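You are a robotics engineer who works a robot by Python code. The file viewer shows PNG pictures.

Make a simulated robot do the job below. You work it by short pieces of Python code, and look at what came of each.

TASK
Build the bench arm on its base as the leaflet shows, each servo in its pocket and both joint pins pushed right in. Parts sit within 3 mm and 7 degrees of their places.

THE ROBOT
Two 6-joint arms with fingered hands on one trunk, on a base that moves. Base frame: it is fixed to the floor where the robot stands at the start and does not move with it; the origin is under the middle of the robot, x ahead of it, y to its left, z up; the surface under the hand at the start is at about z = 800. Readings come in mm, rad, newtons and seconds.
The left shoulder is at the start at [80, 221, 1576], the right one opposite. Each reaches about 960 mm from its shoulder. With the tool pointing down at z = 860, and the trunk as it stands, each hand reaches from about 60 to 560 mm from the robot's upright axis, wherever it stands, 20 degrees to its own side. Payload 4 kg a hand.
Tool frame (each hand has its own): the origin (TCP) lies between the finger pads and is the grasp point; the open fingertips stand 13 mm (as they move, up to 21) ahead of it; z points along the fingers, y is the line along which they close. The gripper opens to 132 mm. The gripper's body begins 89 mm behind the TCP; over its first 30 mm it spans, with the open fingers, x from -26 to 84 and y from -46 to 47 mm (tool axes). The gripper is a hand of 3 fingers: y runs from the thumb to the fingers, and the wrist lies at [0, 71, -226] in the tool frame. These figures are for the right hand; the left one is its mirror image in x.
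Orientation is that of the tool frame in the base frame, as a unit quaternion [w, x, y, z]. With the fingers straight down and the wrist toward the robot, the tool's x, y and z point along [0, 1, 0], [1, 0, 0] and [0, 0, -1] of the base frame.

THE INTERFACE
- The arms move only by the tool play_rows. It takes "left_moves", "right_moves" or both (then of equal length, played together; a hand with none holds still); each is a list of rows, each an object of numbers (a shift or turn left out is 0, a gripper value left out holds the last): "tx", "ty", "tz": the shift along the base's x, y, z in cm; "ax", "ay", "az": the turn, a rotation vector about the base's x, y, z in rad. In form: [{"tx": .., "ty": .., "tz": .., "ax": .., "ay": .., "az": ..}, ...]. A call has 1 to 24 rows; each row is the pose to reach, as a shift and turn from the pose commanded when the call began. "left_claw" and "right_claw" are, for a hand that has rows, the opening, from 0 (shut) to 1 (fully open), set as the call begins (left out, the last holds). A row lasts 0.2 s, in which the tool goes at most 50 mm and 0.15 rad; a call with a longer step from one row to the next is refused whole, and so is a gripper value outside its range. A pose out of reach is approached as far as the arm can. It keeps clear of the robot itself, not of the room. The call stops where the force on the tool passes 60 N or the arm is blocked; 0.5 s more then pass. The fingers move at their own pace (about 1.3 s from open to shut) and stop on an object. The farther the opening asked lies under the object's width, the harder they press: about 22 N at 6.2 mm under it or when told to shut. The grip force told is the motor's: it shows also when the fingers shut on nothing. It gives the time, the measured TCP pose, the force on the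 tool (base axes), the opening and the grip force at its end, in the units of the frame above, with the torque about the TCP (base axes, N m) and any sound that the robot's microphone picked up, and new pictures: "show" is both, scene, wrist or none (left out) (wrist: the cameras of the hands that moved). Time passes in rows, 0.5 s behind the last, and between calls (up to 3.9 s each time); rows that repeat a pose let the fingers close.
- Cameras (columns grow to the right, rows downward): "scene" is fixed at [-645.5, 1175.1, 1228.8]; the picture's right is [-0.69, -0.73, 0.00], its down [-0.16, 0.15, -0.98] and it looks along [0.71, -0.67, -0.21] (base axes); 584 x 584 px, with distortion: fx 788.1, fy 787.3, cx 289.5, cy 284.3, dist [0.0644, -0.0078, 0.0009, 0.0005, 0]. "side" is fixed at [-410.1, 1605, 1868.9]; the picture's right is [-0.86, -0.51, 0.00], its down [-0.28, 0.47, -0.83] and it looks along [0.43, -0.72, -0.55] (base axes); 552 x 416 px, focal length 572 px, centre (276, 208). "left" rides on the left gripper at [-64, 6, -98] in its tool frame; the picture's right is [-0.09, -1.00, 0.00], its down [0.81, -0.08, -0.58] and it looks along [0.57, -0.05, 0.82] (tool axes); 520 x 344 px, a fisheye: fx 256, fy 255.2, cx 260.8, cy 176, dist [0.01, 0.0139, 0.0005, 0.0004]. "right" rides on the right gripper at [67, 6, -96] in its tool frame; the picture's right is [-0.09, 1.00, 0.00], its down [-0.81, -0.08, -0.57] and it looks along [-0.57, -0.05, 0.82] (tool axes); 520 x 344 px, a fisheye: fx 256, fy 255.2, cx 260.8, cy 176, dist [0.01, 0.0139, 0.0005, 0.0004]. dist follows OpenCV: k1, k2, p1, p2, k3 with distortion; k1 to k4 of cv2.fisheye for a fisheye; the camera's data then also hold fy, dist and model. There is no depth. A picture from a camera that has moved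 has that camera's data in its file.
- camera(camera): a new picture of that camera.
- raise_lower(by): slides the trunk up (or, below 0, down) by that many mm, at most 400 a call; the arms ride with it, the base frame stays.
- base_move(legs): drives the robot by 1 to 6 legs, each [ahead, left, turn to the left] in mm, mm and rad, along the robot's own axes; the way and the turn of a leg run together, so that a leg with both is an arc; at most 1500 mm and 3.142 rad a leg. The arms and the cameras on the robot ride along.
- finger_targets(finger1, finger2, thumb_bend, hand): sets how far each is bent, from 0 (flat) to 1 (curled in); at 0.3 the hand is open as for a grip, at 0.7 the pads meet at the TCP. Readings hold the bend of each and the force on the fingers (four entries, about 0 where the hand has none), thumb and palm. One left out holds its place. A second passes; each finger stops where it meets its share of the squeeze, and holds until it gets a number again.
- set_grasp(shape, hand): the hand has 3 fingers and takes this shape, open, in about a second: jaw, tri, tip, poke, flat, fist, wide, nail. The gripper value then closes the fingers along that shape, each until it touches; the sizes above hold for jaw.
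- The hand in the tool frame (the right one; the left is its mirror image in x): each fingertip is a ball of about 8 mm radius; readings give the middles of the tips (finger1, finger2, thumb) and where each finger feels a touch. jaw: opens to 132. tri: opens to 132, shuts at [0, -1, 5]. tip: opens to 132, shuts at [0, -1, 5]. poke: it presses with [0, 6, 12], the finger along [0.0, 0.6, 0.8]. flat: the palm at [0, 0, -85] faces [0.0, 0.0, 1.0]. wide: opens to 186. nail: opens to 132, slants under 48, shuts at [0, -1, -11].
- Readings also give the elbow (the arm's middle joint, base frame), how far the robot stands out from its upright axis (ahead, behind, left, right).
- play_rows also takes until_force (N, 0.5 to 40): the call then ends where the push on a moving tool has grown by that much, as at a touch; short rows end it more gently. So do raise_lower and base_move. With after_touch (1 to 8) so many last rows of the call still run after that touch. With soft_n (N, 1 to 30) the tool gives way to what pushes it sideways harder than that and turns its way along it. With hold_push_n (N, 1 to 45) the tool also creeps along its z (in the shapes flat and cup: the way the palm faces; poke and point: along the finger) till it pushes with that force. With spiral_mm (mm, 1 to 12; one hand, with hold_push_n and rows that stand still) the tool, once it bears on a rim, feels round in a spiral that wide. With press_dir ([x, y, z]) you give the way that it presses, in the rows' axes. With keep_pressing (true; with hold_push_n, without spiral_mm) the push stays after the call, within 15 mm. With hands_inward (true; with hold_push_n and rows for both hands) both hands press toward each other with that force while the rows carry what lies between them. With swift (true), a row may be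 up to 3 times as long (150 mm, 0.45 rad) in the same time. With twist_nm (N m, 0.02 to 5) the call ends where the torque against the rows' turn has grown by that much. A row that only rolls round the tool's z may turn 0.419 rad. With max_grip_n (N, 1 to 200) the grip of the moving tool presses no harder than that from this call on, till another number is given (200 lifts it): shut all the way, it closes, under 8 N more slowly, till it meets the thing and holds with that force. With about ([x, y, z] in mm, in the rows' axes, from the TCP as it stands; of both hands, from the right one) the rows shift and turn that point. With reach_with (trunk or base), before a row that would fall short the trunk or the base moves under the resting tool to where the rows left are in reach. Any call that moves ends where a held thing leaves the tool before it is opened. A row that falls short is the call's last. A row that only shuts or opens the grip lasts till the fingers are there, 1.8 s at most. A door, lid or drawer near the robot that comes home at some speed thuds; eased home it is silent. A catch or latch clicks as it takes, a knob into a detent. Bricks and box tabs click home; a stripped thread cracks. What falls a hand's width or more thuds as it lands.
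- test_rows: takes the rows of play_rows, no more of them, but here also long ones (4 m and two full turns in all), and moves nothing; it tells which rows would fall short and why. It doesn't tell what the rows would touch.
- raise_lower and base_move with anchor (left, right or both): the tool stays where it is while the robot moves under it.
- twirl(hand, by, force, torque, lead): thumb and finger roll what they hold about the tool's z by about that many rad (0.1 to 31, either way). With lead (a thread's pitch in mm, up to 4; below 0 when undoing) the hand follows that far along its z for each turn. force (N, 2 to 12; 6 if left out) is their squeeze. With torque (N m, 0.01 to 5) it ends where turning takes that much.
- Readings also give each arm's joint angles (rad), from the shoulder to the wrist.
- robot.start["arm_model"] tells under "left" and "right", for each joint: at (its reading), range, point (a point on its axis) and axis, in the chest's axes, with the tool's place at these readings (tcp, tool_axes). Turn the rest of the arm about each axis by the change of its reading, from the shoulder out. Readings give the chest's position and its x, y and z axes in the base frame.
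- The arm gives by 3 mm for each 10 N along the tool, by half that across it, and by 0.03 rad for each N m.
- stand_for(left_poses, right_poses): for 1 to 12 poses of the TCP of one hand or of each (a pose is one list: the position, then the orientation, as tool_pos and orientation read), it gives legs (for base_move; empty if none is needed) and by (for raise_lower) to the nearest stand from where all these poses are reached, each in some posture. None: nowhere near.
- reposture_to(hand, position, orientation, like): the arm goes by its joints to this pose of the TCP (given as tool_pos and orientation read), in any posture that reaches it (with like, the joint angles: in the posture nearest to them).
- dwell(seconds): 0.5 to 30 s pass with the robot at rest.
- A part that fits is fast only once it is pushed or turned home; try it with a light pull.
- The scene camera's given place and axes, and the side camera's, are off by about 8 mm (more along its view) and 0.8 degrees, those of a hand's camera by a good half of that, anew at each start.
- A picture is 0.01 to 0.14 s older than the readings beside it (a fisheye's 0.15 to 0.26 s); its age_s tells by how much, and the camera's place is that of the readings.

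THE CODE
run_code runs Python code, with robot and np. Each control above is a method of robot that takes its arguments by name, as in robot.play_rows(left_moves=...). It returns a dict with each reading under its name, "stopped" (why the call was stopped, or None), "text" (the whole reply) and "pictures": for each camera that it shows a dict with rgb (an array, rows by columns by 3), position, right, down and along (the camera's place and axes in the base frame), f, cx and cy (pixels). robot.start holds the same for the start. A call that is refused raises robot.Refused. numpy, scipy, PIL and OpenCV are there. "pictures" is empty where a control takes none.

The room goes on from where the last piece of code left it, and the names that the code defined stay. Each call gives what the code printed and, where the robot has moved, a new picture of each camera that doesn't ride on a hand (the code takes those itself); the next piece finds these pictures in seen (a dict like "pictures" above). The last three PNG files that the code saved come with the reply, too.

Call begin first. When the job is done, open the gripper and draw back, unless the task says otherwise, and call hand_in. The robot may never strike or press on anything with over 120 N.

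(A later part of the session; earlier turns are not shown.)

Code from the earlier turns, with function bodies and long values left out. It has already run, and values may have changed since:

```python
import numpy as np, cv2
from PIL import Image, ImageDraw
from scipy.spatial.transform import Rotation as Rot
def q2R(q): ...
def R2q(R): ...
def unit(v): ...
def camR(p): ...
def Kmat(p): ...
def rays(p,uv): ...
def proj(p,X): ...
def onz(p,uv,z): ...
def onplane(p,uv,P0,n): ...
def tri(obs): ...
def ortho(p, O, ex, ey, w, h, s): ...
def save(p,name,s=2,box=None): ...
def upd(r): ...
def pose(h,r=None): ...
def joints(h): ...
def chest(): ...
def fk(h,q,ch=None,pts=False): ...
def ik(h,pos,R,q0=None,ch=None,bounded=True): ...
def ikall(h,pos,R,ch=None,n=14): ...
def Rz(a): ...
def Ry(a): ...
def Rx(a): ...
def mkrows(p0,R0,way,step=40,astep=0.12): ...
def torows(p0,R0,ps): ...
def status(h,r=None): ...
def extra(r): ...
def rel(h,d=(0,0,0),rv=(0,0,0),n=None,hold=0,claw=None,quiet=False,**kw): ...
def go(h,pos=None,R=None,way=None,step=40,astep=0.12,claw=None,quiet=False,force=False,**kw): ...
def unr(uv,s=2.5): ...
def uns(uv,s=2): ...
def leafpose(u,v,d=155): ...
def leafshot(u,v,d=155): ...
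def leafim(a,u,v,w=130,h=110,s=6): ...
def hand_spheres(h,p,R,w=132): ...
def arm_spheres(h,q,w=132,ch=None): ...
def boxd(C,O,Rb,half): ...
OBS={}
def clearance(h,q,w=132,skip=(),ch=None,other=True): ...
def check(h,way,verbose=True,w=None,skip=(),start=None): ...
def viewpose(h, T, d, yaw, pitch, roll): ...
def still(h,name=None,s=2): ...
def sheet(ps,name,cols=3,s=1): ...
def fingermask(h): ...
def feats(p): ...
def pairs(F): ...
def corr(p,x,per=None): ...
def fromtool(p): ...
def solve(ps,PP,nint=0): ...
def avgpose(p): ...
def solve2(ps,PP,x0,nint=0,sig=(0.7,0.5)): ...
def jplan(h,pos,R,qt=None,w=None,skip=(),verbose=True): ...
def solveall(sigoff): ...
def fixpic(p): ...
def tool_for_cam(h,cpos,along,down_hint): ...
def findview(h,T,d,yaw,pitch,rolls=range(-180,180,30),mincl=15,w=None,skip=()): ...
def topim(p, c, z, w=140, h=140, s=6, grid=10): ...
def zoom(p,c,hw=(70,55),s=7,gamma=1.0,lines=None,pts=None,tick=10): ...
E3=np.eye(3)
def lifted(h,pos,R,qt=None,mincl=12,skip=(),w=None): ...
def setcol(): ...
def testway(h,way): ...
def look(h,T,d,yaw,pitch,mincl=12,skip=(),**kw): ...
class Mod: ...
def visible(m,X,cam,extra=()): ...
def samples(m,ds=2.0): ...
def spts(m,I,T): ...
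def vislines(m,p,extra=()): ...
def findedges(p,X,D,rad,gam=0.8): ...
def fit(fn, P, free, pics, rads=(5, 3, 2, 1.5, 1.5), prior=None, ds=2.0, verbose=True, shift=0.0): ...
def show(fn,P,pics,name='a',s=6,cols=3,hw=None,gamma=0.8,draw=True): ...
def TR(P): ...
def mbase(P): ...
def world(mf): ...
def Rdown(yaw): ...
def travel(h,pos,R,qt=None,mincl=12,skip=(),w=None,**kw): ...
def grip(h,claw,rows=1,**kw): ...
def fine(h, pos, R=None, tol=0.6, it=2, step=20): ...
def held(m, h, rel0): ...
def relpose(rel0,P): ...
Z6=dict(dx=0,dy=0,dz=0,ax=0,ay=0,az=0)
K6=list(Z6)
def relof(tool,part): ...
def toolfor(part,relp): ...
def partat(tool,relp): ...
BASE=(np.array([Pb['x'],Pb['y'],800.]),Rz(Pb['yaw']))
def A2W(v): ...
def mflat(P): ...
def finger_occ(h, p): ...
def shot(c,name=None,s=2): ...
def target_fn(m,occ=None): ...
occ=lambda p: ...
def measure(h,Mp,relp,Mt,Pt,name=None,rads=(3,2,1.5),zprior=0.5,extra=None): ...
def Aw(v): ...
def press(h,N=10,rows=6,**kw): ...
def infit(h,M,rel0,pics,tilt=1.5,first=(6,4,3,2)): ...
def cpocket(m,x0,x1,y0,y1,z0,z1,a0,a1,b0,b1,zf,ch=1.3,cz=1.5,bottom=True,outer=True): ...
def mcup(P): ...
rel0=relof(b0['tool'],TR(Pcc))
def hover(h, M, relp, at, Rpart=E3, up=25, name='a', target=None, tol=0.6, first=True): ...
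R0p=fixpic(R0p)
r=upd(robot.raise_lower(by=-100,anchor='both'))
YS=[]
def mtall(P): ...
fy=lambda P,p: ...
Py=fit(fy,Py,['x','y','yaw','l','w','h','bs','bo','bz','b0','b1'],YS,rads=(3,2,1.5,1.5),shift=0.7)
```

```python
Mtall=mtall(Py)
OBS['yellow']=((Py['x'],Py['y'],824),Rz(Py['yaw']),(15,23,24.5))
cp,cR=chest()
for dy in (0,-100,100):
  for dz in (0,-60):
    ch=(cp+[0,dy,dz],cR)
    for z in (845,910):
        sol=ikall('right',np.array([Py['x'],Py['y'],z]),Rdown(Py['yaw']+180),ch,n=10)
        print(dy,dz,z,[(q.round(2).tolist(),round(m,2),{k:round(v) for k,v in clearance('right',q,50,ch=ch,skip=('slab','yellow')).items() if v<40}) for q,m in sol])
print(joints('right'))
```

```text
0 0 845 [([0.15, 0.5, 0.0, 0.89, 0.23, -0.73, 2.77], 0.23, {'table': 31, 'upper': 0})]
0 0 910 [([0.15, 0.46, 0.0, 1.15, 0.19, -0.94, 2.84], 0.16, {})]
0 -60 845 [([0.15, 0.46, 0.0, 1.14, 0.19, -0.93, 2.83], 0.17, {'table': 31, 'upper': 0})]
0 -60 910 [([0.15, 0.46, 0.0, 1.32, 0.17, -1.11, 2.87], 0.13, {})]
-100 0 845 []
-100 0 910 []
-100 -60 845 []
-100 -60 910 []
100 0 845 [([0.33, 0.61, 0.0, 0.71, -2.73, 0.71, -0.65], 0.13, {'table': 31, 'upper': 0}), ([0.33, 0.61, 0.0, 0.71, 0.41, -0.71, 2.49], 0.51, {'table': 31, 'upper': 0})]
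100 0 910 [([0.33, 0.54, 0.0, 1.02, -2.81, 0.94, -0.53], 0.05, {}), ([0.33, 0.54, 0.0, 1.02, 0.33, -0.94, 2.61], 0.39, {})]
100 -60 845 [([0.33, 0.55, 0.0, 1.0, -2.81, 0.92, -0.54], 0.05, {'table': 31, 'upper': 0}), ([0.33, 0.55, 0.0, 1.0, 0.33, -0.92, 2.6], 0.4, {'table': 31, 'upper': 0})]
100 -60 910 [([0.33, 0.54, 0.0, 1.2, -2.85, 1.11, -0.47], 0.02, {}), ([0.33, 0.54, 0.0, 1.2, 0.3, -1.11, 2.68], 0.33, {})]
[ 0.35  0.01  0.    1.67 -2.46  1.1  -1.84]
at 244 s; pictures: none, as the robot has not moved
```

```python
v3,v4=YS[3],YS[4]
for u,v in [((359,209),(1104,181)),((426,187),(1180,182)),((578,341),(1255,391)),((509,363),(1191,389)),((533,319),(1225,362)),((554,277),(1259,331)),((365,237),(1101,227))]:
    print(tri([(v3,uns(u,1.5)),(v4,uns((v[0]-780,v[1]),1.5))]))
Image.fromarray(topim(v4,(580,-48),850,110,160,7)).save('a.png')
Image.fromarray(np.hstack([zoom(YS[2],(335,255),(65,88),5,1.2),zoom(YS[3],(312,190),(85,88),5,1.5)])).save('b.png')
Image.fromarray(zoom(R0p,(282,130),(70,40),10,1.5)).save('c.png')
```

```text
(array([642.85, -37.86, 851.73]), [0.6614514238198561, 0.7234977542900958])
(array([623.01, -70.47, 849.62]), [0.20884367807955298, 0.23038627940823617])
(array([512.54, -49.45, 846.53]), [1.3269188128867746, 1.1558035801615227])
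(array([531.25, -22.29, 848.5 ]), [1.209665336349918, 1.0447403275516725])
(array([534.95, -44.03, 849.9 ]), [0.8403053481152789, 0.7576956990897322])
(array([539.17, -66.67, 848.9 ]), [0.27316556155673, 0.2577142959297572])
(array([621.76, -25.88, 859.28]), [1.0300722361410228, 1.0808985292964828])
at 244 s; pictures: a.png, b.png, c.png
```

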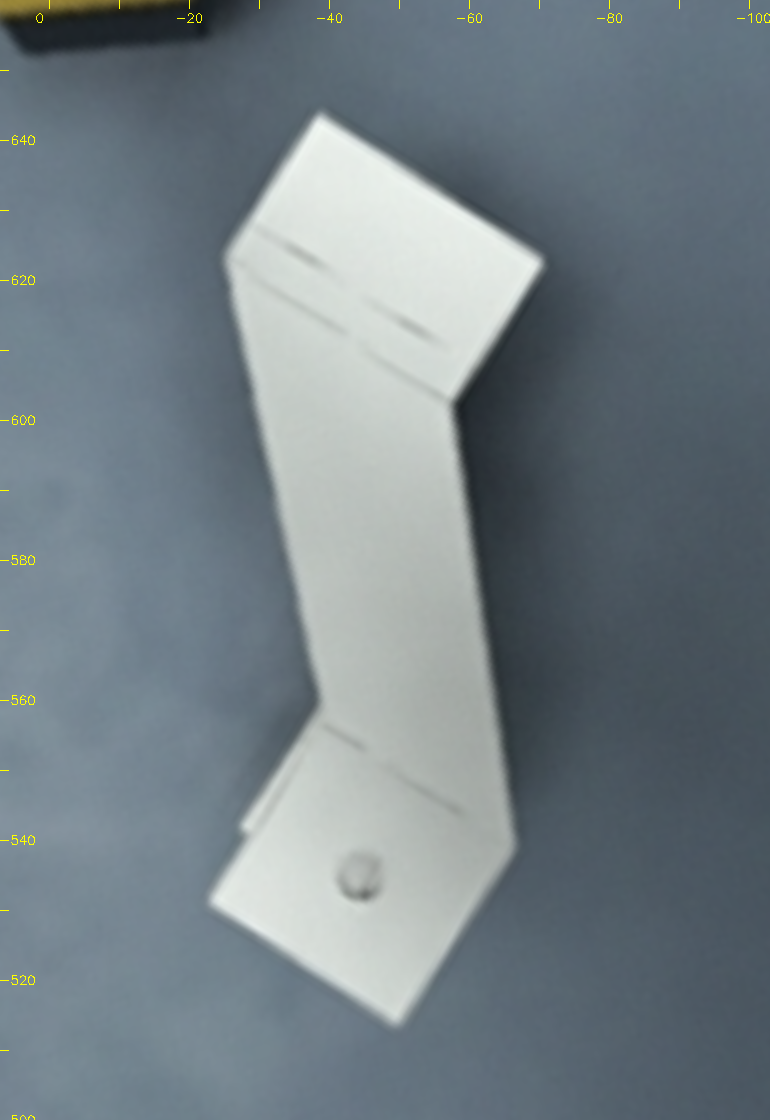

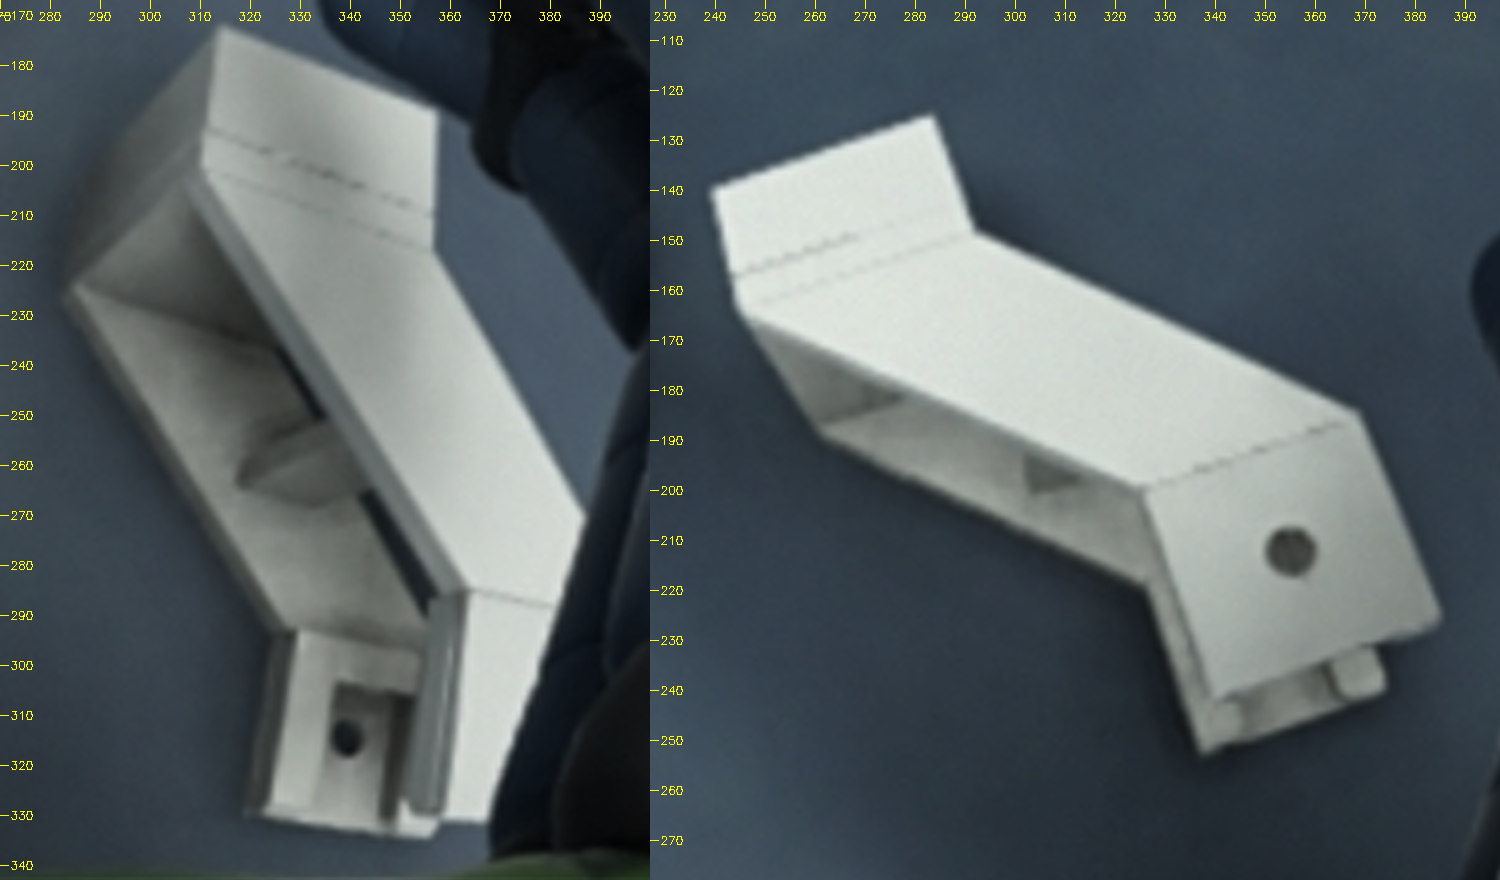

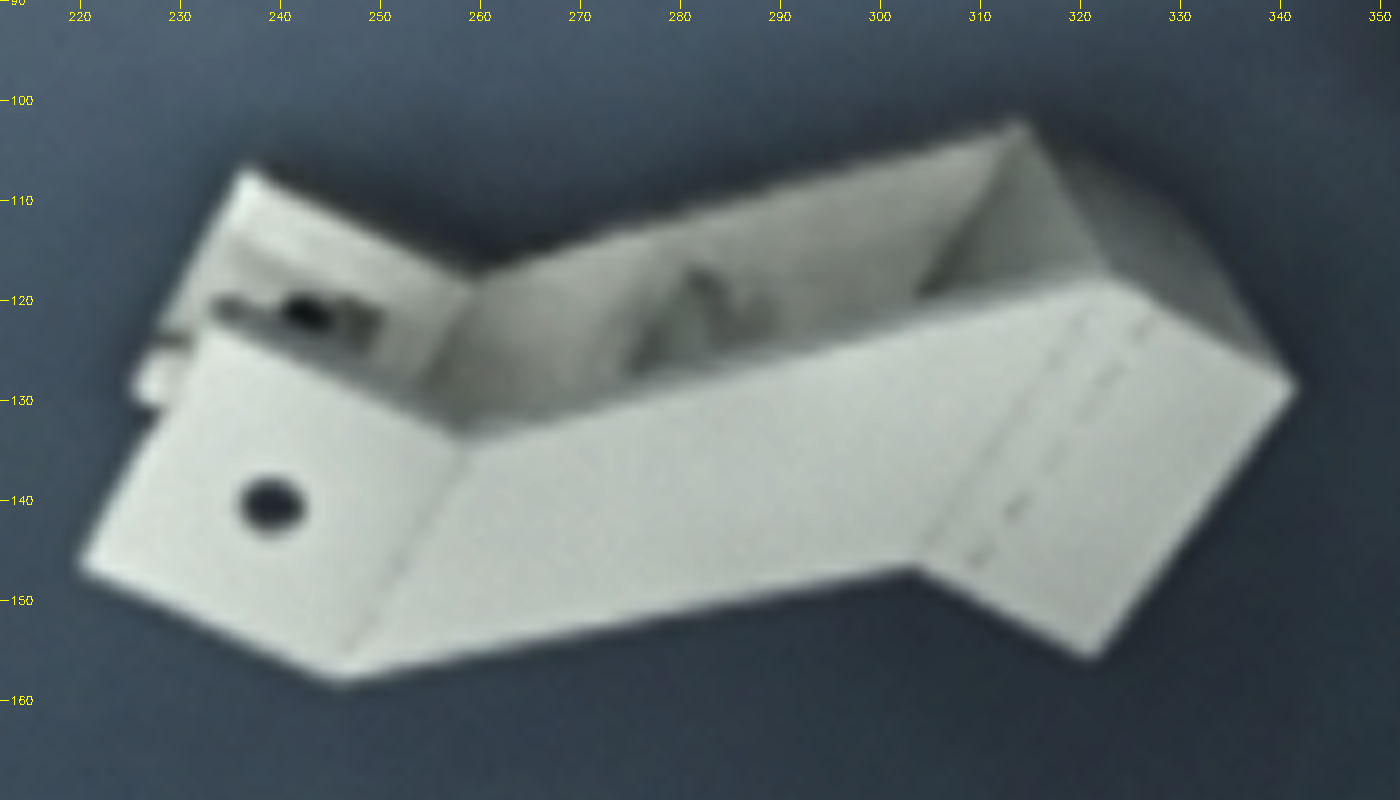

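```python
def mupper(P,slots=True):
    m=Mod(); fw,z0,z1,yo,yi=P['fw'],P['z0'],P['z1'],P['yo'],P['yi']; cx,bw,z2,z3,yb=P['cx'],P['bw'],P['z2'],P['z3'],P['yb']; sw,st,ys=P['sw'],P['st'],P['ys']; t=P['t']
    for g in (1,-1):
        m.loop([(-fw,g*yo,z0),(fw,g*yo,z0),(fw,g*yo,z1),(cx+bw,g*yb,z2),(cx+bw,g*yb,z3),(cx-bw,g*yb,z3),(cx-bw,g*yb,z2),(-fw,g*yo,z1)])
        m.circle((0,g*yo,0),P['hr'],axis=1,n=10)
        m.loop([(-fw,g*yi,z0),(-sw,g*yi,z0),(-sw,g*yi,st),(sw,g*yi,st),(sw,g*yi,z0),(fw,g*yi,z0),(fw,g*yi,z1),(-fw,g*yi,z1)])
        for s in (1,-1):
            m.edge((s*fw,g*yi,z0),(s*fw,g*yo,z0)); m.solid(s*sw,s*fw,g*yi,g*yo,z0,z1)
            m.edge((s*fw,g*(yo-t),z1),(cx+s*bw,g*(yb-t),z2))
        m.circle((0,g*ys,0),P['hr'],axis=1,n=10)
        m.solid(-fw,fw,g*ys,g*yo,z0,z1); m.solid(-fw,fw,g*yi,g*yo,st,z1)
        n=10
        for k in range(n):
            u=(k+.5)/n; c=cx*u; hw=fw+(bw-fw)*u-abs(cx)/n/2; yy=yo+(yb-yo)*u
            m.solid(c-hw,c+hw,g*(yy-t),g*yy,z1+(z2-z1)*k/n-0.3,z1+(z2-z1)*(k+1)/n+0.3)
    for s in (1,-1):
        for z in (z2,z3): m.edge((cx+s*bw,-yb,z),(cx+s*bw,yb,z))
    cpocket(m,cx-bw,cx+bw,-yb,yb,z2,z3,cx-15.3,cx+15.3,-17.25,17.25,z3-17.5,1.3,1.8,outer=False)
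    return m
RLIE=np.array([[1,0,0],[0,0,1],[0,-1,0.]])  # part x stays, part y points down
def TRu(P): return np.array([P['x'],P['y'],P['z']]), Rz(P['yaw'])@Ry(P.get('ry',0))@Rx(P.get('rx',0))@RLIE
Pu=dict(x=535,y=-44,z=826,yaw=-123,rx=0,ry=0,fw=16.2,z0=-14.6,z1=16,yo=25.5,yi=17.3,cx=-44.7,bw=19.2,z2=63.7,z3=88,yb=24,sw=8.5,st=8.3,ys=23.3,hr=3.4,t=4)
fu=lambda P,p: mupper(P).moved(*TRu(P))+(finger_occ('right',p) if 'tips' in p else Mod())
UP=[YS[0],YS[2],YS[3],YS[4],R0p]
Pu=fit(fu,Pu,['x','y','z','yaw','rx','ry','yo','yb'],UP,rads=(5,3,2),prior=dict(rx=3,ry=3))
Pu=fit(fu,Pu,['x','y','z','yaw','rx','ry','yo','yb','fw','z0','z1','yi','cx','bw','z2','z3','sw','st','t','hr'],UP,rads=(3,2,1.5,1.5),shift=0.7)
show(fu,Pu,UP[1:],'a',cols=2,gamma=1.3)
```

```text
x=534.89(0.1) y=-43.90(0.1) z=827.63(0.2) yaw=-123.01(0.1) rx=-0.37(0.1) ry=0.24(0.1) yo=24.60(0.2) yb=24.77(0.2) | n 1529 med 0.45
x=535.23(0.3) y=-43.89(0.4) z=829.19(0.8) yaw=-123.14(0.2) rx=-0.34(0.2) ry=-0.00(0.2) yo=23.37(0.3) yb=23.55(0.3) fw=16.15(0.1) z0=-14.92(0.3) z1=15.53(0.3) yi=20.53(0.3) cx=-44.69(0.3) bw=19.22(0.1) z2=62.90(0.4) z3=87.04(0.4) sw=8.22(0.3) st=8.41(0.4) t=0.41(0.2) hr=3.31(0.2) | n 1449 med 0.15
at 244 s; pictures: a.png
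```

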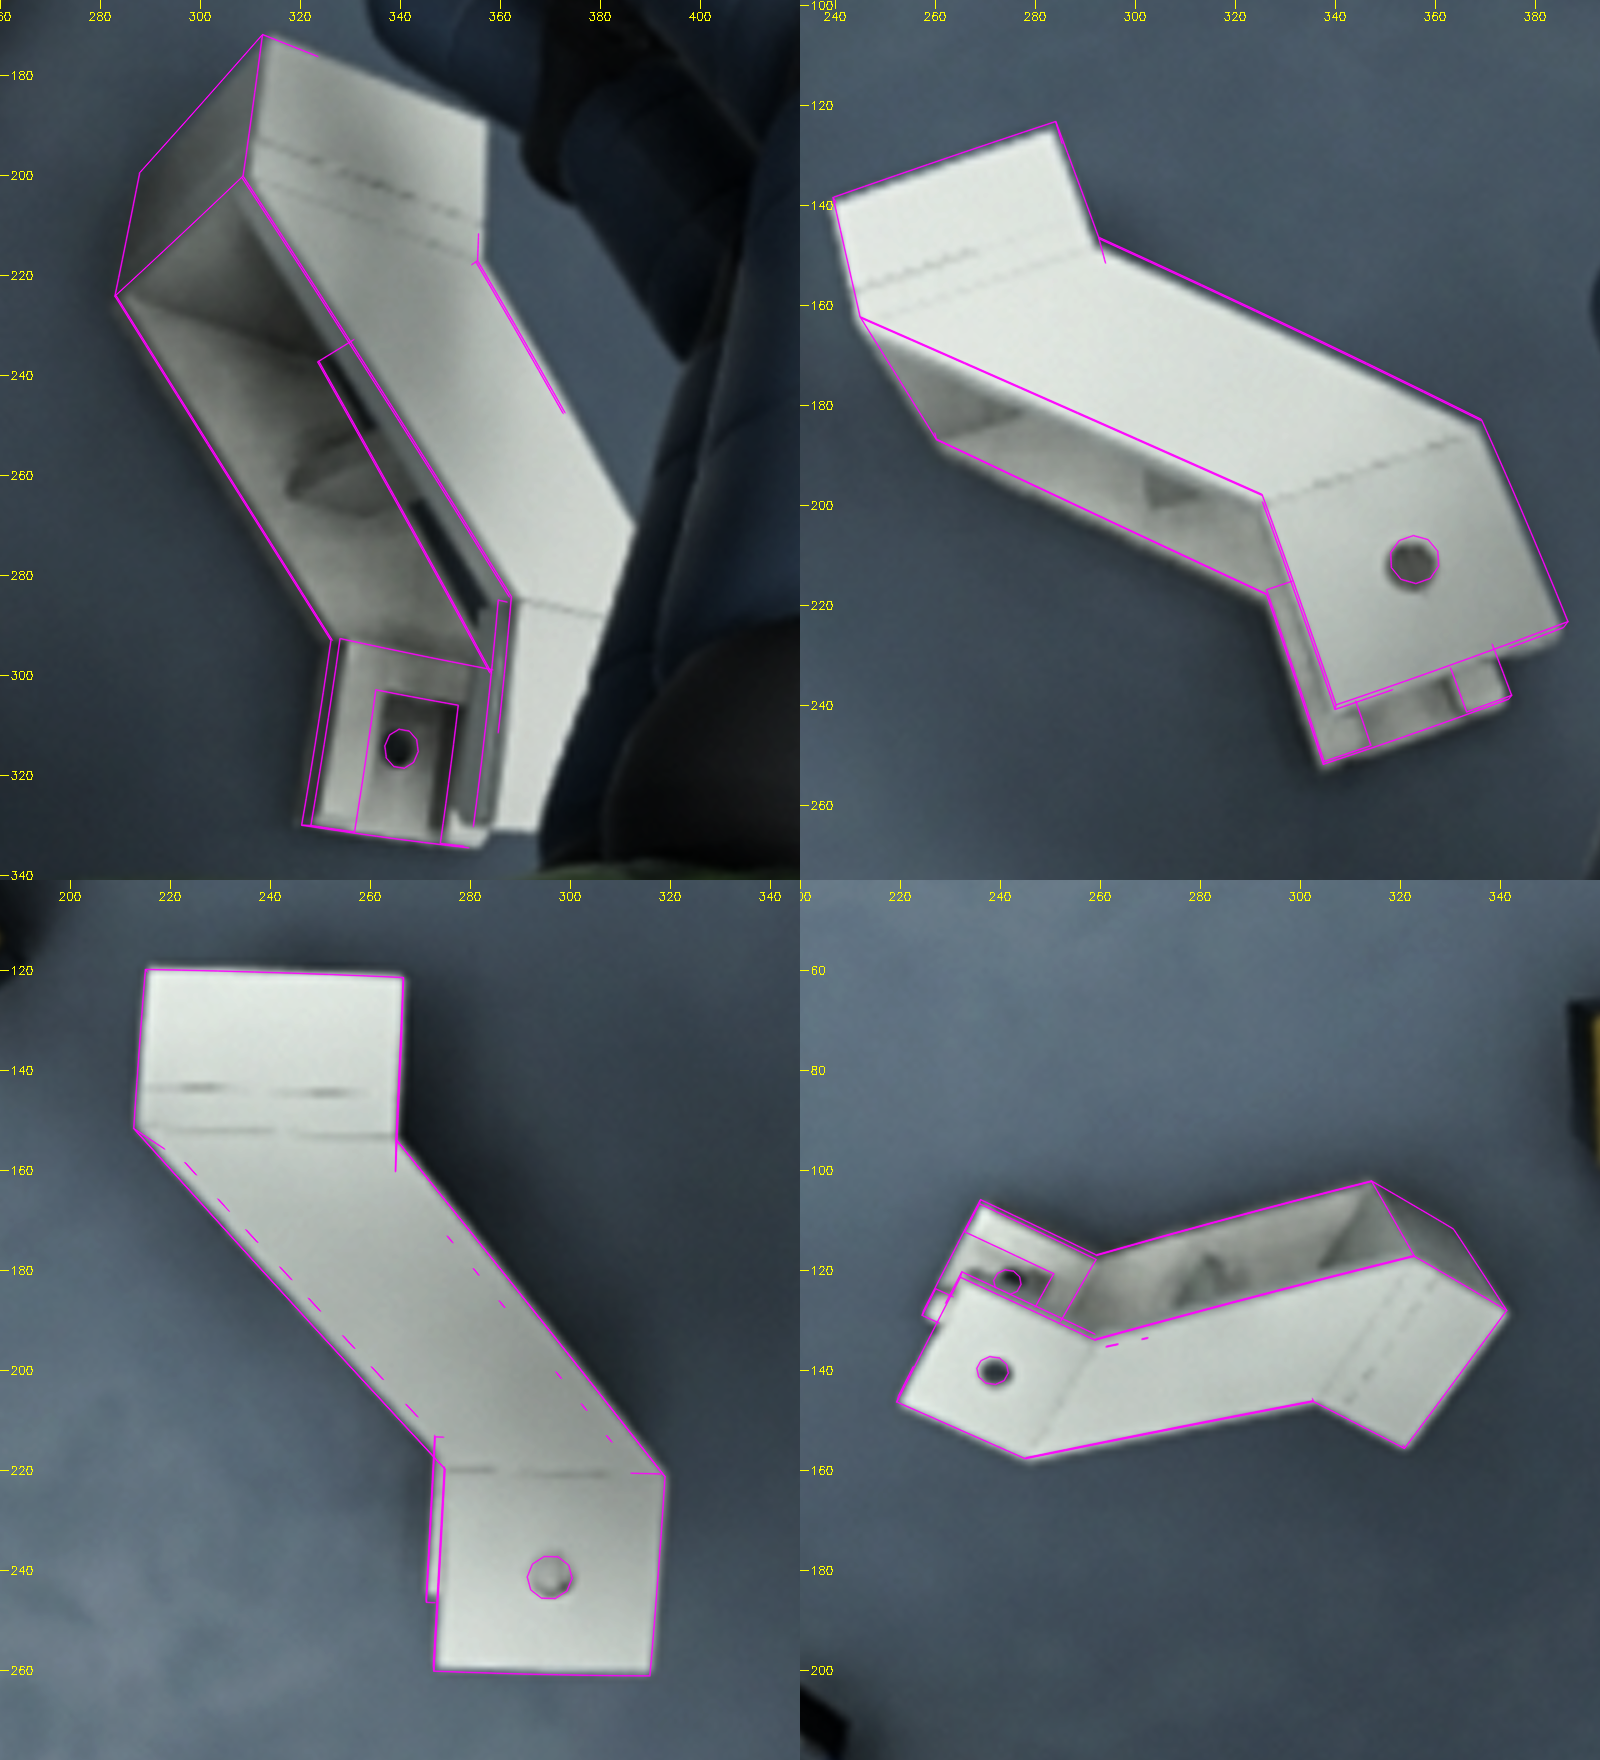

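```python
def lie(P): return dict(P,z=800+P['yo'],yb=P['yo'],rx=0,ry=0)
fu2=lambda P,p: fu(lie(P),p)
Pu.update(yo=26.5,t=5,yi=17.3,ys=23.3)
Pu=fit(fu2,Pu,['x','y','yaw','fw','z0','z1','cx','bw','z2','z3'],UP,rads=(2,1.5),shift=0.7)
Pu=lie(fit(fu2,Pu,['x','y','yaw','yo','fw','z0','z1','yi','cx','bw','z2','z3','sw','st','t','hr','ys'],UP,rads=(1.5,1.2,1.2),shift=0.7))
show(fu,Pu,UP[1:3],'a',cols=2,gamma=1.3)
```

```text
x=535.36(0.3) y=-43.84(0.3) yaw=-123.21(0.2) fw=16.13(0.1) z0=-14.65(0.2) z1=15.72(0.3) cx=-44.74(0.3) bw=19.16(0.1) z2=62.98(0.3) z3=86.71(0.3) | n 1379 med 0.27
x=535.63(0.4) y=-44.39(0.3) yaw=-123.14(0.2) yo=26.14(0.1) fw=16.28(0.1) z0=-15.06(0.3) z1=15.46(0.4) yi=17.95(0.4) cx=-44.85(0.3) bw=19.23(0.1) z2=62.87(0.4) z3=86.87(0.4) sw=8.15(0.3) st=8.07(0.5) t=5.26(0.3) hr=3.16(0.2) ys=23.85(1.0) | n 1250 med 0.2
at 244 s; pictures: a.png
```

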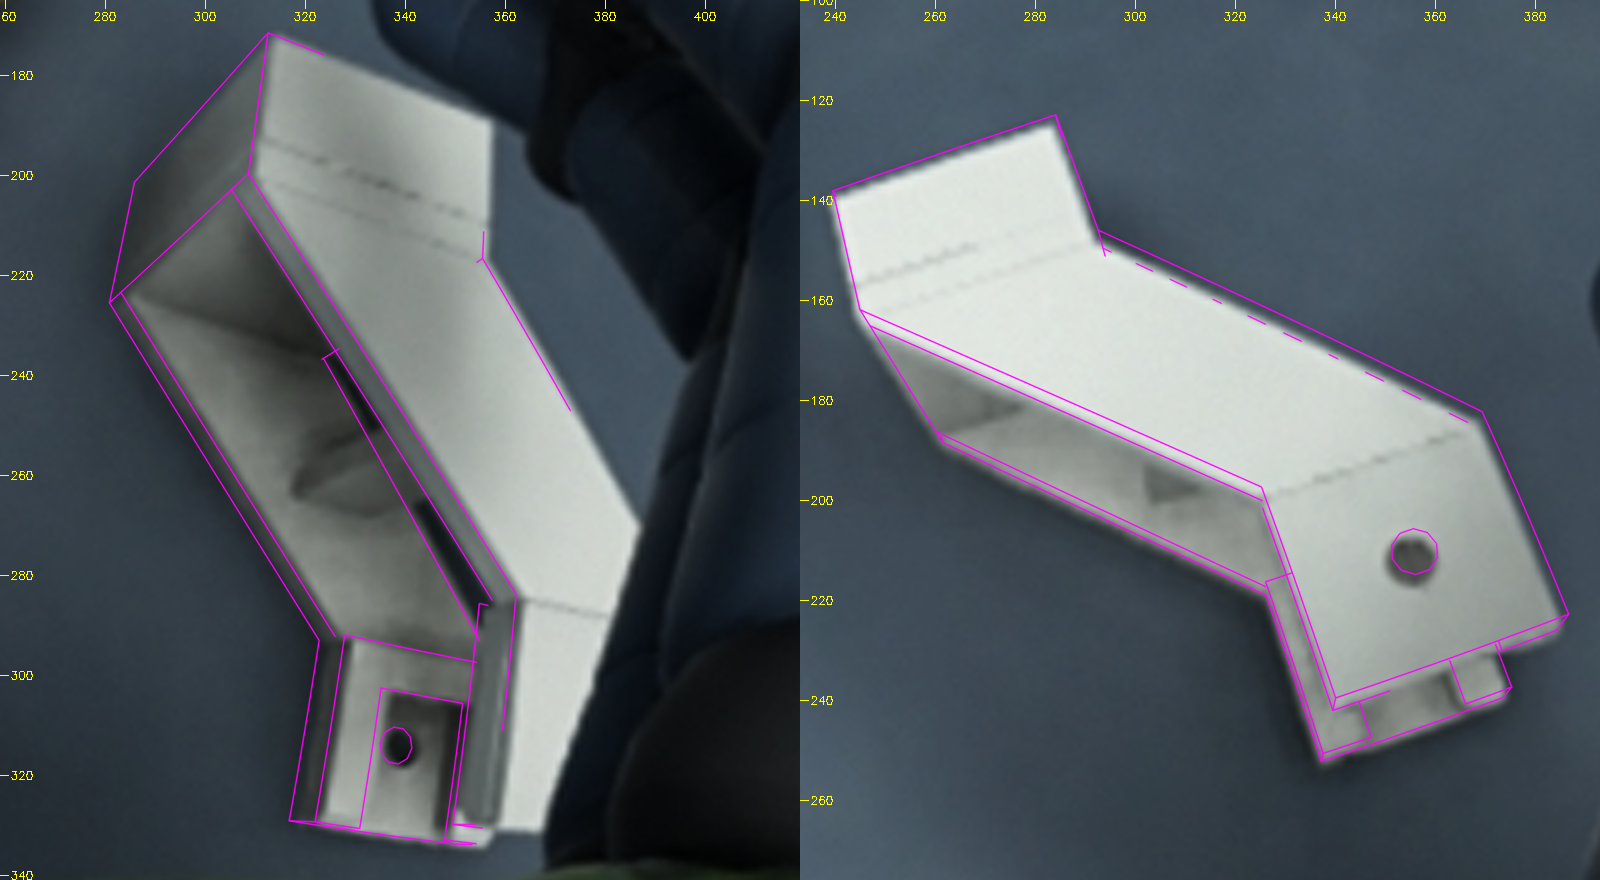

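```python
Mup=mupper(Pu)
def setobs(name,M):
    P=np.array(M.E).reshape(-1,3)
    for k in [k for k in OBS if k.split('#')[0]==name]: del OBS[k]
    for i,b in enumerate(M.B): OBS[f'{name}#{i}']=b
del OBS['upper']
tu,Ru=TRu(Pu)
OBS['upper']=(tu+Ru@np.array([0,0,0.]),Ru,(16.5,26.2,15.5)); OBS['upper2']=(tu+Ru@np.array([-45,0,75.]),Ru,(19.3,26.2,12.2)); OBS['upper3']=(tu+Ru@np.array([-22.5,0,39.]),Ru@Ry(-43.5),(14,26.2,42))
UPK=('upper','upper2','upper3')
pt=(np.array([500,-20,1000.]),Rdown(195))
sol=ikall('right',*pt); print(sol)
qt=[q for q,m in sol if q[5]<0][0]
way=jplan('right',*pt,qt=qt); print(np.array([w[0] for w in way[::6]]))
```

```text
[(array([ 0.32,  0.03,  0.  ,  2.01, -2.78,  1.44, -0.52]), 0.08359608531710094), (array([ 0.32,  0.03,  0.  ,  2.01,  0.36, -1.44,  2.62]), 0.377249001584258)]
jplan right q [ 0.35  0.01  0.    1.67 -2.46  1.1  -1.84] -> [ 0.32  0.03  0.    2.01  0.36 -1.44  2.62] minz 923 {'slab': 49, 'upper': 56, 'upper3': 53}
[[ 597.84  -49.21  922.55]
 [ 625.68  -13.15  966.79]
 [ 651.77   19.28 1035.14]
 [ 668.27   26.56 1125.5 ]
 [ 667.23   -7.12 1216.35]
 [ 648.05  -78.77 1275.25]
 [ 618.83 -163.19 1277.13]
 [ 590.36 -223.28 1220.62]
 [ 567.91 -228.89 1130.9 ]
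 [ 547.45 -172.88 1047.13]
 [ 519.39  -74.44 1002.63]]
at 244 s; pictures: none, as the robot has not moved
```

```python
for dy in (130,180):
  for dx in (0,40):
    ch=(cp+[dx,dy,0],cR); print(dx,dy)
    for pos,yw in (((Py['x'],Py['y'],839),185.2),((Py['x'],Py['y'],900),185.2),((520,120,950),215),((400,230,970),255),((360,285,965),272.5),((360,285,925),272.5)):
        q,e,m=ik('right',np.array(pos,float),Rdown(yw),np.array([0.2,0.3,0,1.2,-2.6,1.0,-0.9]),ch); print('   ',pos,q,round(e,1),round(m,2))
```

```text
0 130
    (686.3932662861139, 2.0213995799532616, 839) [ 0.38  0.69  0.    0.55 -2.65  0.66 -0.77] 0.0 0.21
    (686.3932662861139, 2.0213995799532616, 900) [ 0.38  0.59  0.    0.91 -2.76  0.9  -0.61] 0.0 0.1
    (520, 120, 950) [ 0.33  0.08  0.    1.8  -2.59  1.44 -0.88] 0.0 0.27
    (400, 230, 970) [ 0.15 -0.16  0.    2.12 -2.43  1.8  -1.24] 0.0 0.21
    (360, 285, 965) [-0.02 -0.23  0.    2.17 -2.41  1.87 -1.35] 0.0 0.14
    (360, 285, 925) [-0.02 -0.25  0.    2.06 -2.43  1.77 -1.43] 0.0 0.23
40 130
    (686.3932662861139, 2.0213995799532616, 839) [ 0.41  0.5   0.    0.88 -2.7   0.8  -0.71] 0.0 0.16
    (686.3932662861139, 2.0213995799532616, 900) [ 0.41  0.45  0.    1.13 -2.77  0.99 -0.61] 0.0 0.09
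    (520, 120, 950) [ 0.36 -0.02  0.    1.91 -2.58  1.47 -0.9 ] 0.0 0.28
    (400, 230, 970) [ 0.18 -0.27  0.    2.22 -2.43  1.8  -1.26] 0.0 0.2
    (360, 285, 965) [-0.02 -0.34  0.    2.25 -2.41  1.85 -1.36] 0.0 0.16
    (360, 285, 925) [-0.02 -0.36  0.    2.15 -2.43  1.75 -1.45] 0.0 0.25
0 180
    (686.3932662861139, 2.0213995799532616, 839) [ 0.45  0.86  0.    0.21 -2.45  0.54 -1.05] 4.9 0.18
    (686.3932662861139, 2.0213995799532616, 900) [ 0.46  0.68  0.    0.76 -2.69  0.87 -0.74] 0.0 0.17
    (520, 120, 950) [ 0.44  0.13  0.    1.74 -2.55  1.49 -0.98] 0.0 0.31
    (400, 230, 970) [ 0.31 -0.13  0.    2.09 -2.4   1.9  -1.35] 0.0 0.11
    (360, 285, 965) [ 0.16 -0.22  0.    2.16 -2.39  1.98 -1.47] 0.0 0.03
    (360, 285, 925) [ 0.16 -0.24  0.    2.06 -2.42  1.89 -1.56] 0.0 0.12
40 180
    (686.3932662861139, 2.0213995799532616, 839) [ 0.49  0.6   0.    0.72 -2.62  0.77 -0.86] 0.0 0.25
    (686.3932662861139, 2.0213995799532616, 900) [ 0.49  0.53  0.    1.01 -2.71  0.98 -0.72] 0.0 0.16
    (520, 120, 950) [ 0.48  0.04  0.    1.86 -2.54  1.53 -1.  ] 0.0 0.33
    (400, 230, 970) [ 0.35 -0.24  0.    2.19 -2.4   1.92 -1.39] 0.0 0.09
    (360, 285, 965) [ 0.18 -0.33  0.    2.25 -2.39  1.98 -1.51] 0.0 0.03
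    (360, 285, 925) [ 0.18 -0.35  0.    2.14 -2.42  1.89 -1.6 ] 0.0 0.12
at 244 s; pictures: none, as the robot has not moved
```

```python
travel('right',(520,-90,940),Rdown(225),qt=ik('right',np.array([520,-90,940.]),Rdown(225))[0])
grip('right',0.37,4)
r=upd(robot.base_move(legs=[[20,130,0]])); print(r['robot x, y, heading'],r['stopped']); setcol(); status('right')
way=[(np.array([Py['x'],Py['y'],895]),Rdown(Py['yaw']+180))]
check('right',way); print(testway('right',way))
```

```text
right p [521.  -88.9 939.8] z [-0.  0. -1.] y [-0.71 -0.71 -0.  ] F [-0.3, 0.1, 0.4] T [0.0, 0.0, 0.0] w 130.6 gf 0.0 q [0.515, 0.185, 0.0, 1.644, -2.47, 1.604, -1.199] stop None
  >> right joints allow a turn about the tool's z of: [0.698, -0.698]
right p [520.5 -89.  940. ] z [-0.  0. -1.] y [-0.71 -0.71 -0.  ] F [0.8, -0.7, -0.4] T [0.0, -0.02, 0.02] w 48.6 gf 0.0 q [0.515, 0.185, 0.0, 1.646, -2.47, 1.604, -1.199] stop None
  tips [[10.9, 31.9, 4.7], [-12.1, 31.7, 6.1], [-0.1, -32.3, 3.9]] ff [0.0, 0.1, 0.1, 0.1, 0.0, 0.0]
  >> right joints allow a turn about the tool's z of: [0.698, -0.698]
[21.3, 433.8, -0.001] None
right p [538.2  40.9 940.3] z [-0.    0.01 -1.  ] y [-0.71 -0.71 -0.  ] F [-0.4, -0.1, 0.1] T [0.0, 0.01, -0.01] w 48.5 gf 0.0 q [0.515, 0.183, 0.0, 1.646, -2.47, 1.604, -1.199] stop None
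check right err 0.0 margin 0.1 q [ 0.39  0.52  0.    1.01 -2.77  0.93 -0.61] {'wall': 48, 'yellow': 36, 'slab': 29, 'upper2': 38, 'upper3': 40}
(True, 'every row is in reach\nright fingertips at the last pose, as now bent (base frame): [[656.0, -12.0, 890.0], [654.0, 12.0, 889.0], [721.0, 6.0, 891.0]]')
at 252 s; pictures: scene, side
```

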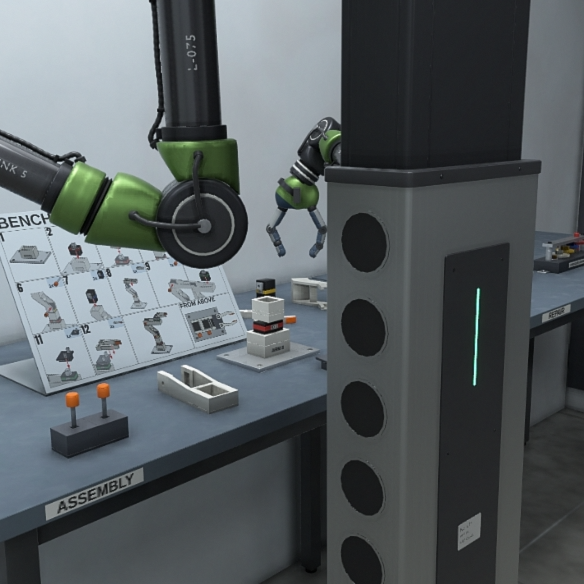

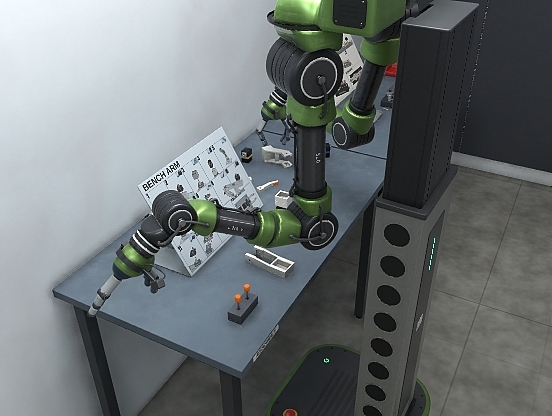

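```python
go('right',way=way,step=25)
a=still('right','a')
Py=fit(target_fn(Mtall),Py,['x','y','yaw'],[a],rads=(5,3,2,1.5))
show(target_fn(Mtall),Py,[a],'b',cols=2,gamma=0.6)
check('right',[(np.array([Py['x'],Py['y'],839]),Rdown(Py['yaw']+180))],skip=('slab',))
```

```text
right p [687.3   3.5 895.3] z [-0.01 -0.   -1.  ] y [-0.99 -0.1   0.01] F [-1.0, -0.1, -0.2] T [-0.01, 0.03, 0.0] w 48.5 gf 0.0 q [0.393, 0.513, 0.0, 1.031, -2.765, 0.944, -0.616] stop None
  >> right joints allow a turn about the tool's z of: [0.0, -1.047]
x=686.04(0.1) y=3.46(0.1) yaw=4.84(0.4) | n 163 med 0.29
check right err 0.0 margin 0.11 q [ 0.39  0.57  0.    0.76 -2.7   0.74 -0.71] {'table': 25, 'wall': 47, 'yellow': 8, 'upper2': 15, 'upper3': 22}
at 255 s; pictures: scene, side, a.png, b.png
```

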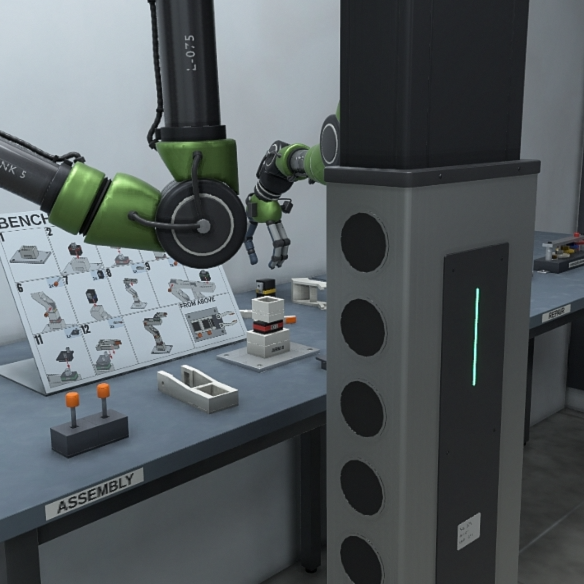

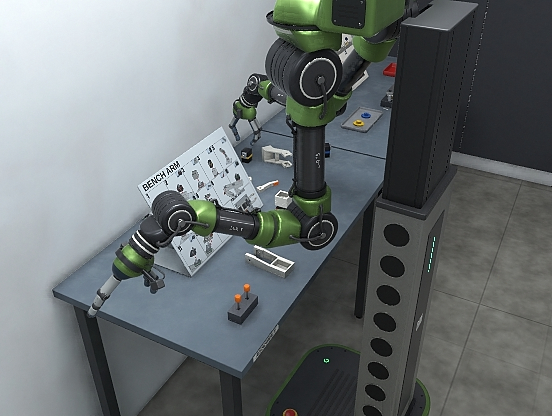

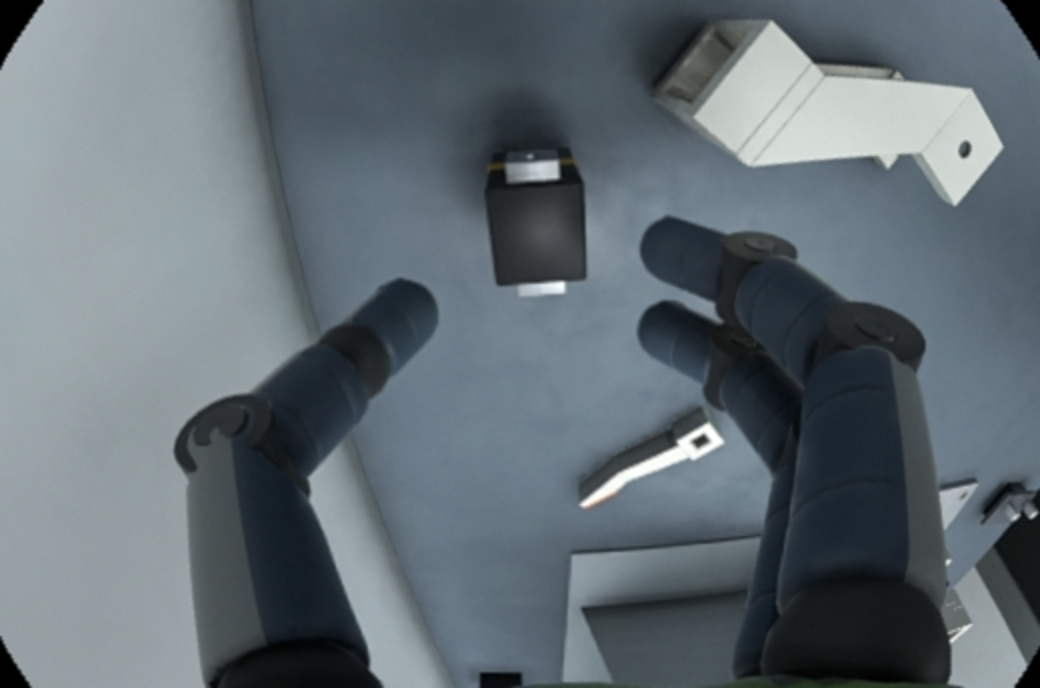

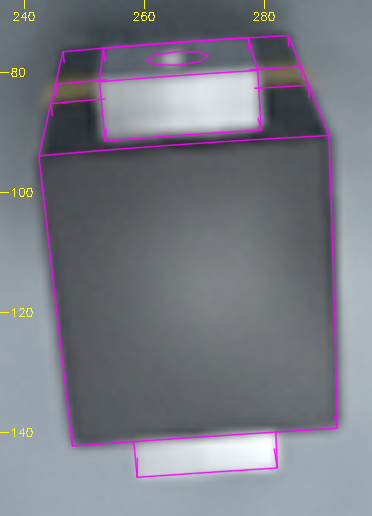

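```python
def pick(h,M,P,pos,R,lift=70,TRf=TR,name='a',**kw):
    b0=fine(h,pos,R,it=1)
    fn=lambda Q,p: M.moved(*TRf(Q))+finger_occ(h,p)
    Q=fit(fn,P,['x','y','yaw'],[b0],rads=(6,4,3,2,1.5))
    rel0=relof(b0['tool'],TRf(Q)); print('part in tool',rel0[0])
    grip(h,0,8,**kw)
    rel(h,(0,0,lift),n=max(3,int(lift/15)))
    c=still(h,name)
    relp=infit(h,M,rel0,[c]); show(held(M,h,relp),Z6,[c],'b',cols=2,gamma=0.7)
    return relp,Q,c
relY,Py,c=pick('right',Mtall,Py,(Py['x'],Py['y']-0.5,839),Rdown(185.1),lift=62)
```

```text
fine right [687.12   2.82 839.35] err [-1.09  0.15 -0.35] [-0.26 -0.18  0.1 ] F [0.2, 0.6, 0.1]
x=685.75(0.1) y=2.71(0.1) yaw=5.33(0.4) | n 154 med 0.38
part in tool [ 0.17  1.27 39.35]
right p [686.1   3.5 838.8] z [-0.  0. -1.] y [-1.   -0.09  0.  ] F [-0.2, 0.0, -0.6] T [-0.02, 0.02, -0.01] w 26.9 gf 22.2 q [0.396, 0.569, 0.0, 0.766, -2.684, 0.752, -0.724] stop None
  tips [[12.9, 19.2, 4.8], [-12.1, 19.9, 5.1], [0.7, -21.7, 3.4]] ff [10.0, 10.2, 0.1, 0.1, 20.1, 0.0]
  >> right joints allow a turn about the tool's z of: [0.175, -0.524]
right p [686.5   3.6 899.5] z [-0.  0. -1.] y [-1.   -0.09  0.  ] F [0.0, 0.3, -1.2] T [0.01, -0.02, 0.0] w 26.9 gf 22.1 q [0.394, 0.513, 0.0, 1.047, -2.765, 0.956, -0.602] stop None
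  >> right joints allow a turn about the tool's z of: [0.0, -1.047]
dx=2.16(0.2) dy=-0.39(0.2) dz=0.55(0.4) ax=-0.73(0.3) ay=-1.14(0.3) az=-1.93(0.4) | n 119 med 0.24
at 262 s; pictures: scene, side, a.png, b.png
```

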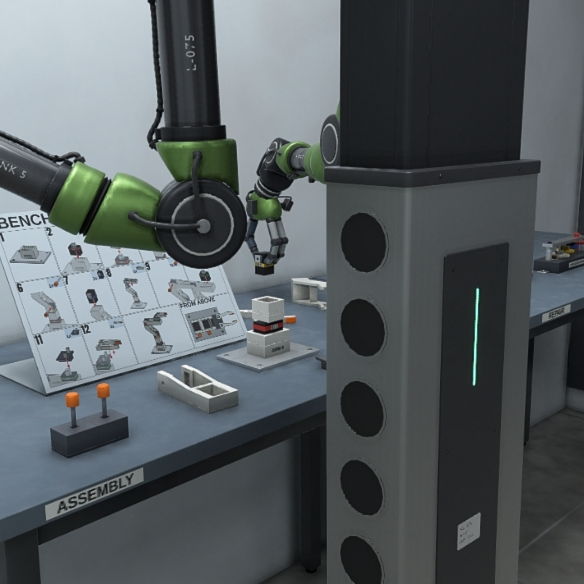

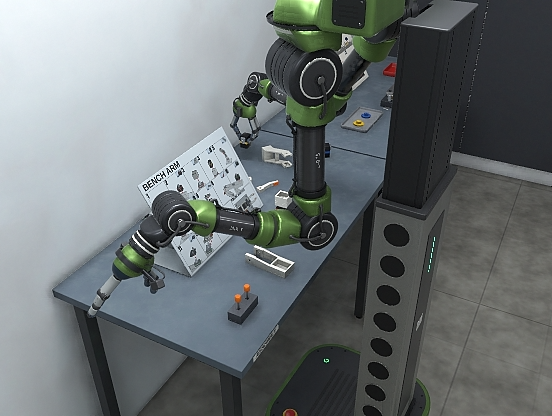

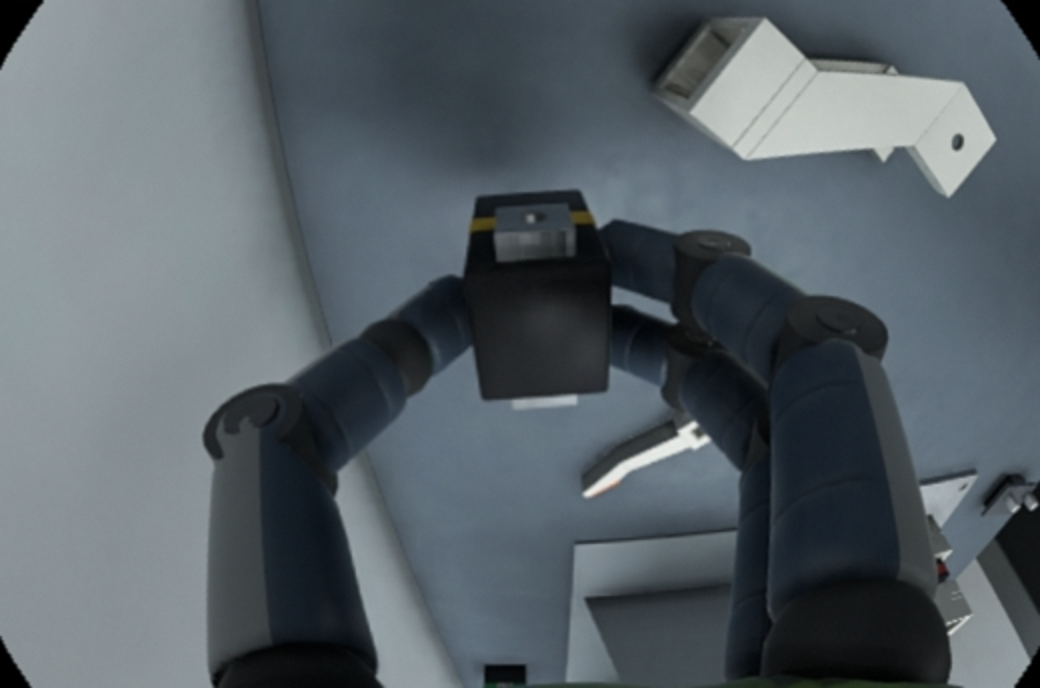

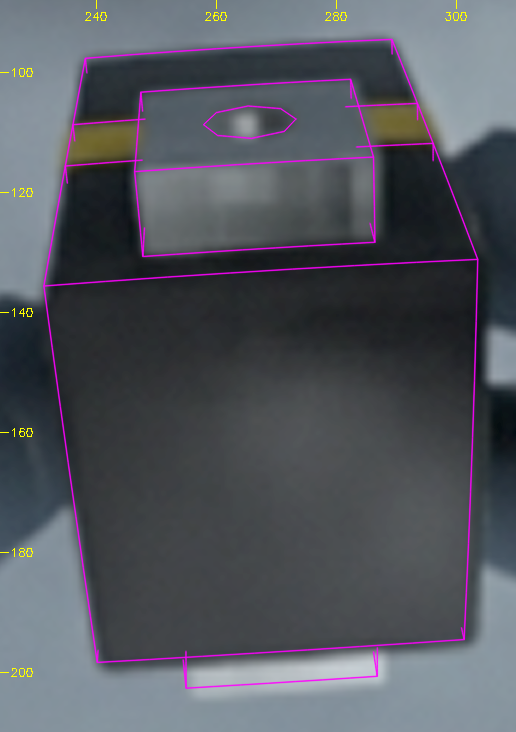

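```python
def refit(h,M,relp,pics,zp=3,tilt=3,rads=(3,2,1.5,1.5),name='b'):
    fn=lambda P,p: held(M,h,relp)(P,p)+(finger_occ(p['cam'],p))
    D=fit(fn,Z6,K6,pics,rads=rads,prior=dict(dz=zp,ax=tilt,ay=tilt))
    r=relpose(relp,D); show(held(M,h,r),Z6,pics,name,cols=max(2,len(pics)),gamma=0.7); return r
del OBS['yellow']
R180=Rz(180)
tp=toolfor((A2W((0,0,103.3+30)),BASE[1]@R180),relY)
way=[(np.array([600,40,930.]),Rdown(205)),(np.array([480,130,965.]),Rdown(235)),(np.array([390,200,975.]),Rdown(262)),tp]
check('right',way); print(testway('right',way))
go('right',way=way,step=30)
c2=still('right')
relY=refit('right',Mtall,relY,[c,c2]); print(relY[0],Rot.from_matrix(relY[1]@rel0[1].T).as_rotvec(degrees=True))
```

```text
check right err 0.0 margin 0.05 q [-0.04 -0.26  0.    2.22 -2.42  1.9  -1.33] {'base': 54, 'slab': 41, 'upper2': 50, 'upper3': 52}
(True, 'every row is in reach\nright fingertips at the last pose, as now bent (base frame): [[374.0, 266.0, 968.0], [350.0, 264.0, 968.0], [359.0, 306.0, 969.0]]')
right p [359.1 283.6 973.2] z [-0.02 -0.03 -1.  ] y [ 0.07 -1.    0.02] F [-0.6, -0.2, -0.6] T [-0.01, 0.0, -0.01] w 26.9 gf 21.9 q [-0.028, -0.267, 0.0, 2.229, -2.416, 1.913, -1.335] stop None
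  >> right joints allow a turn about the tool's z of: [0.873, 0.0]
dx=0.03(0.2) dy=-0.66(0.2) dz=2.00(0.2) ax=0.27(0.2) ay=-0.44(0.2) az=0.42(0.2) | n 260 med 0.2
[ 1.17 -0.86 36.79] [  -1.32    2.65 -178.89]
at 267 s; pictures: scene, side, b.png
```

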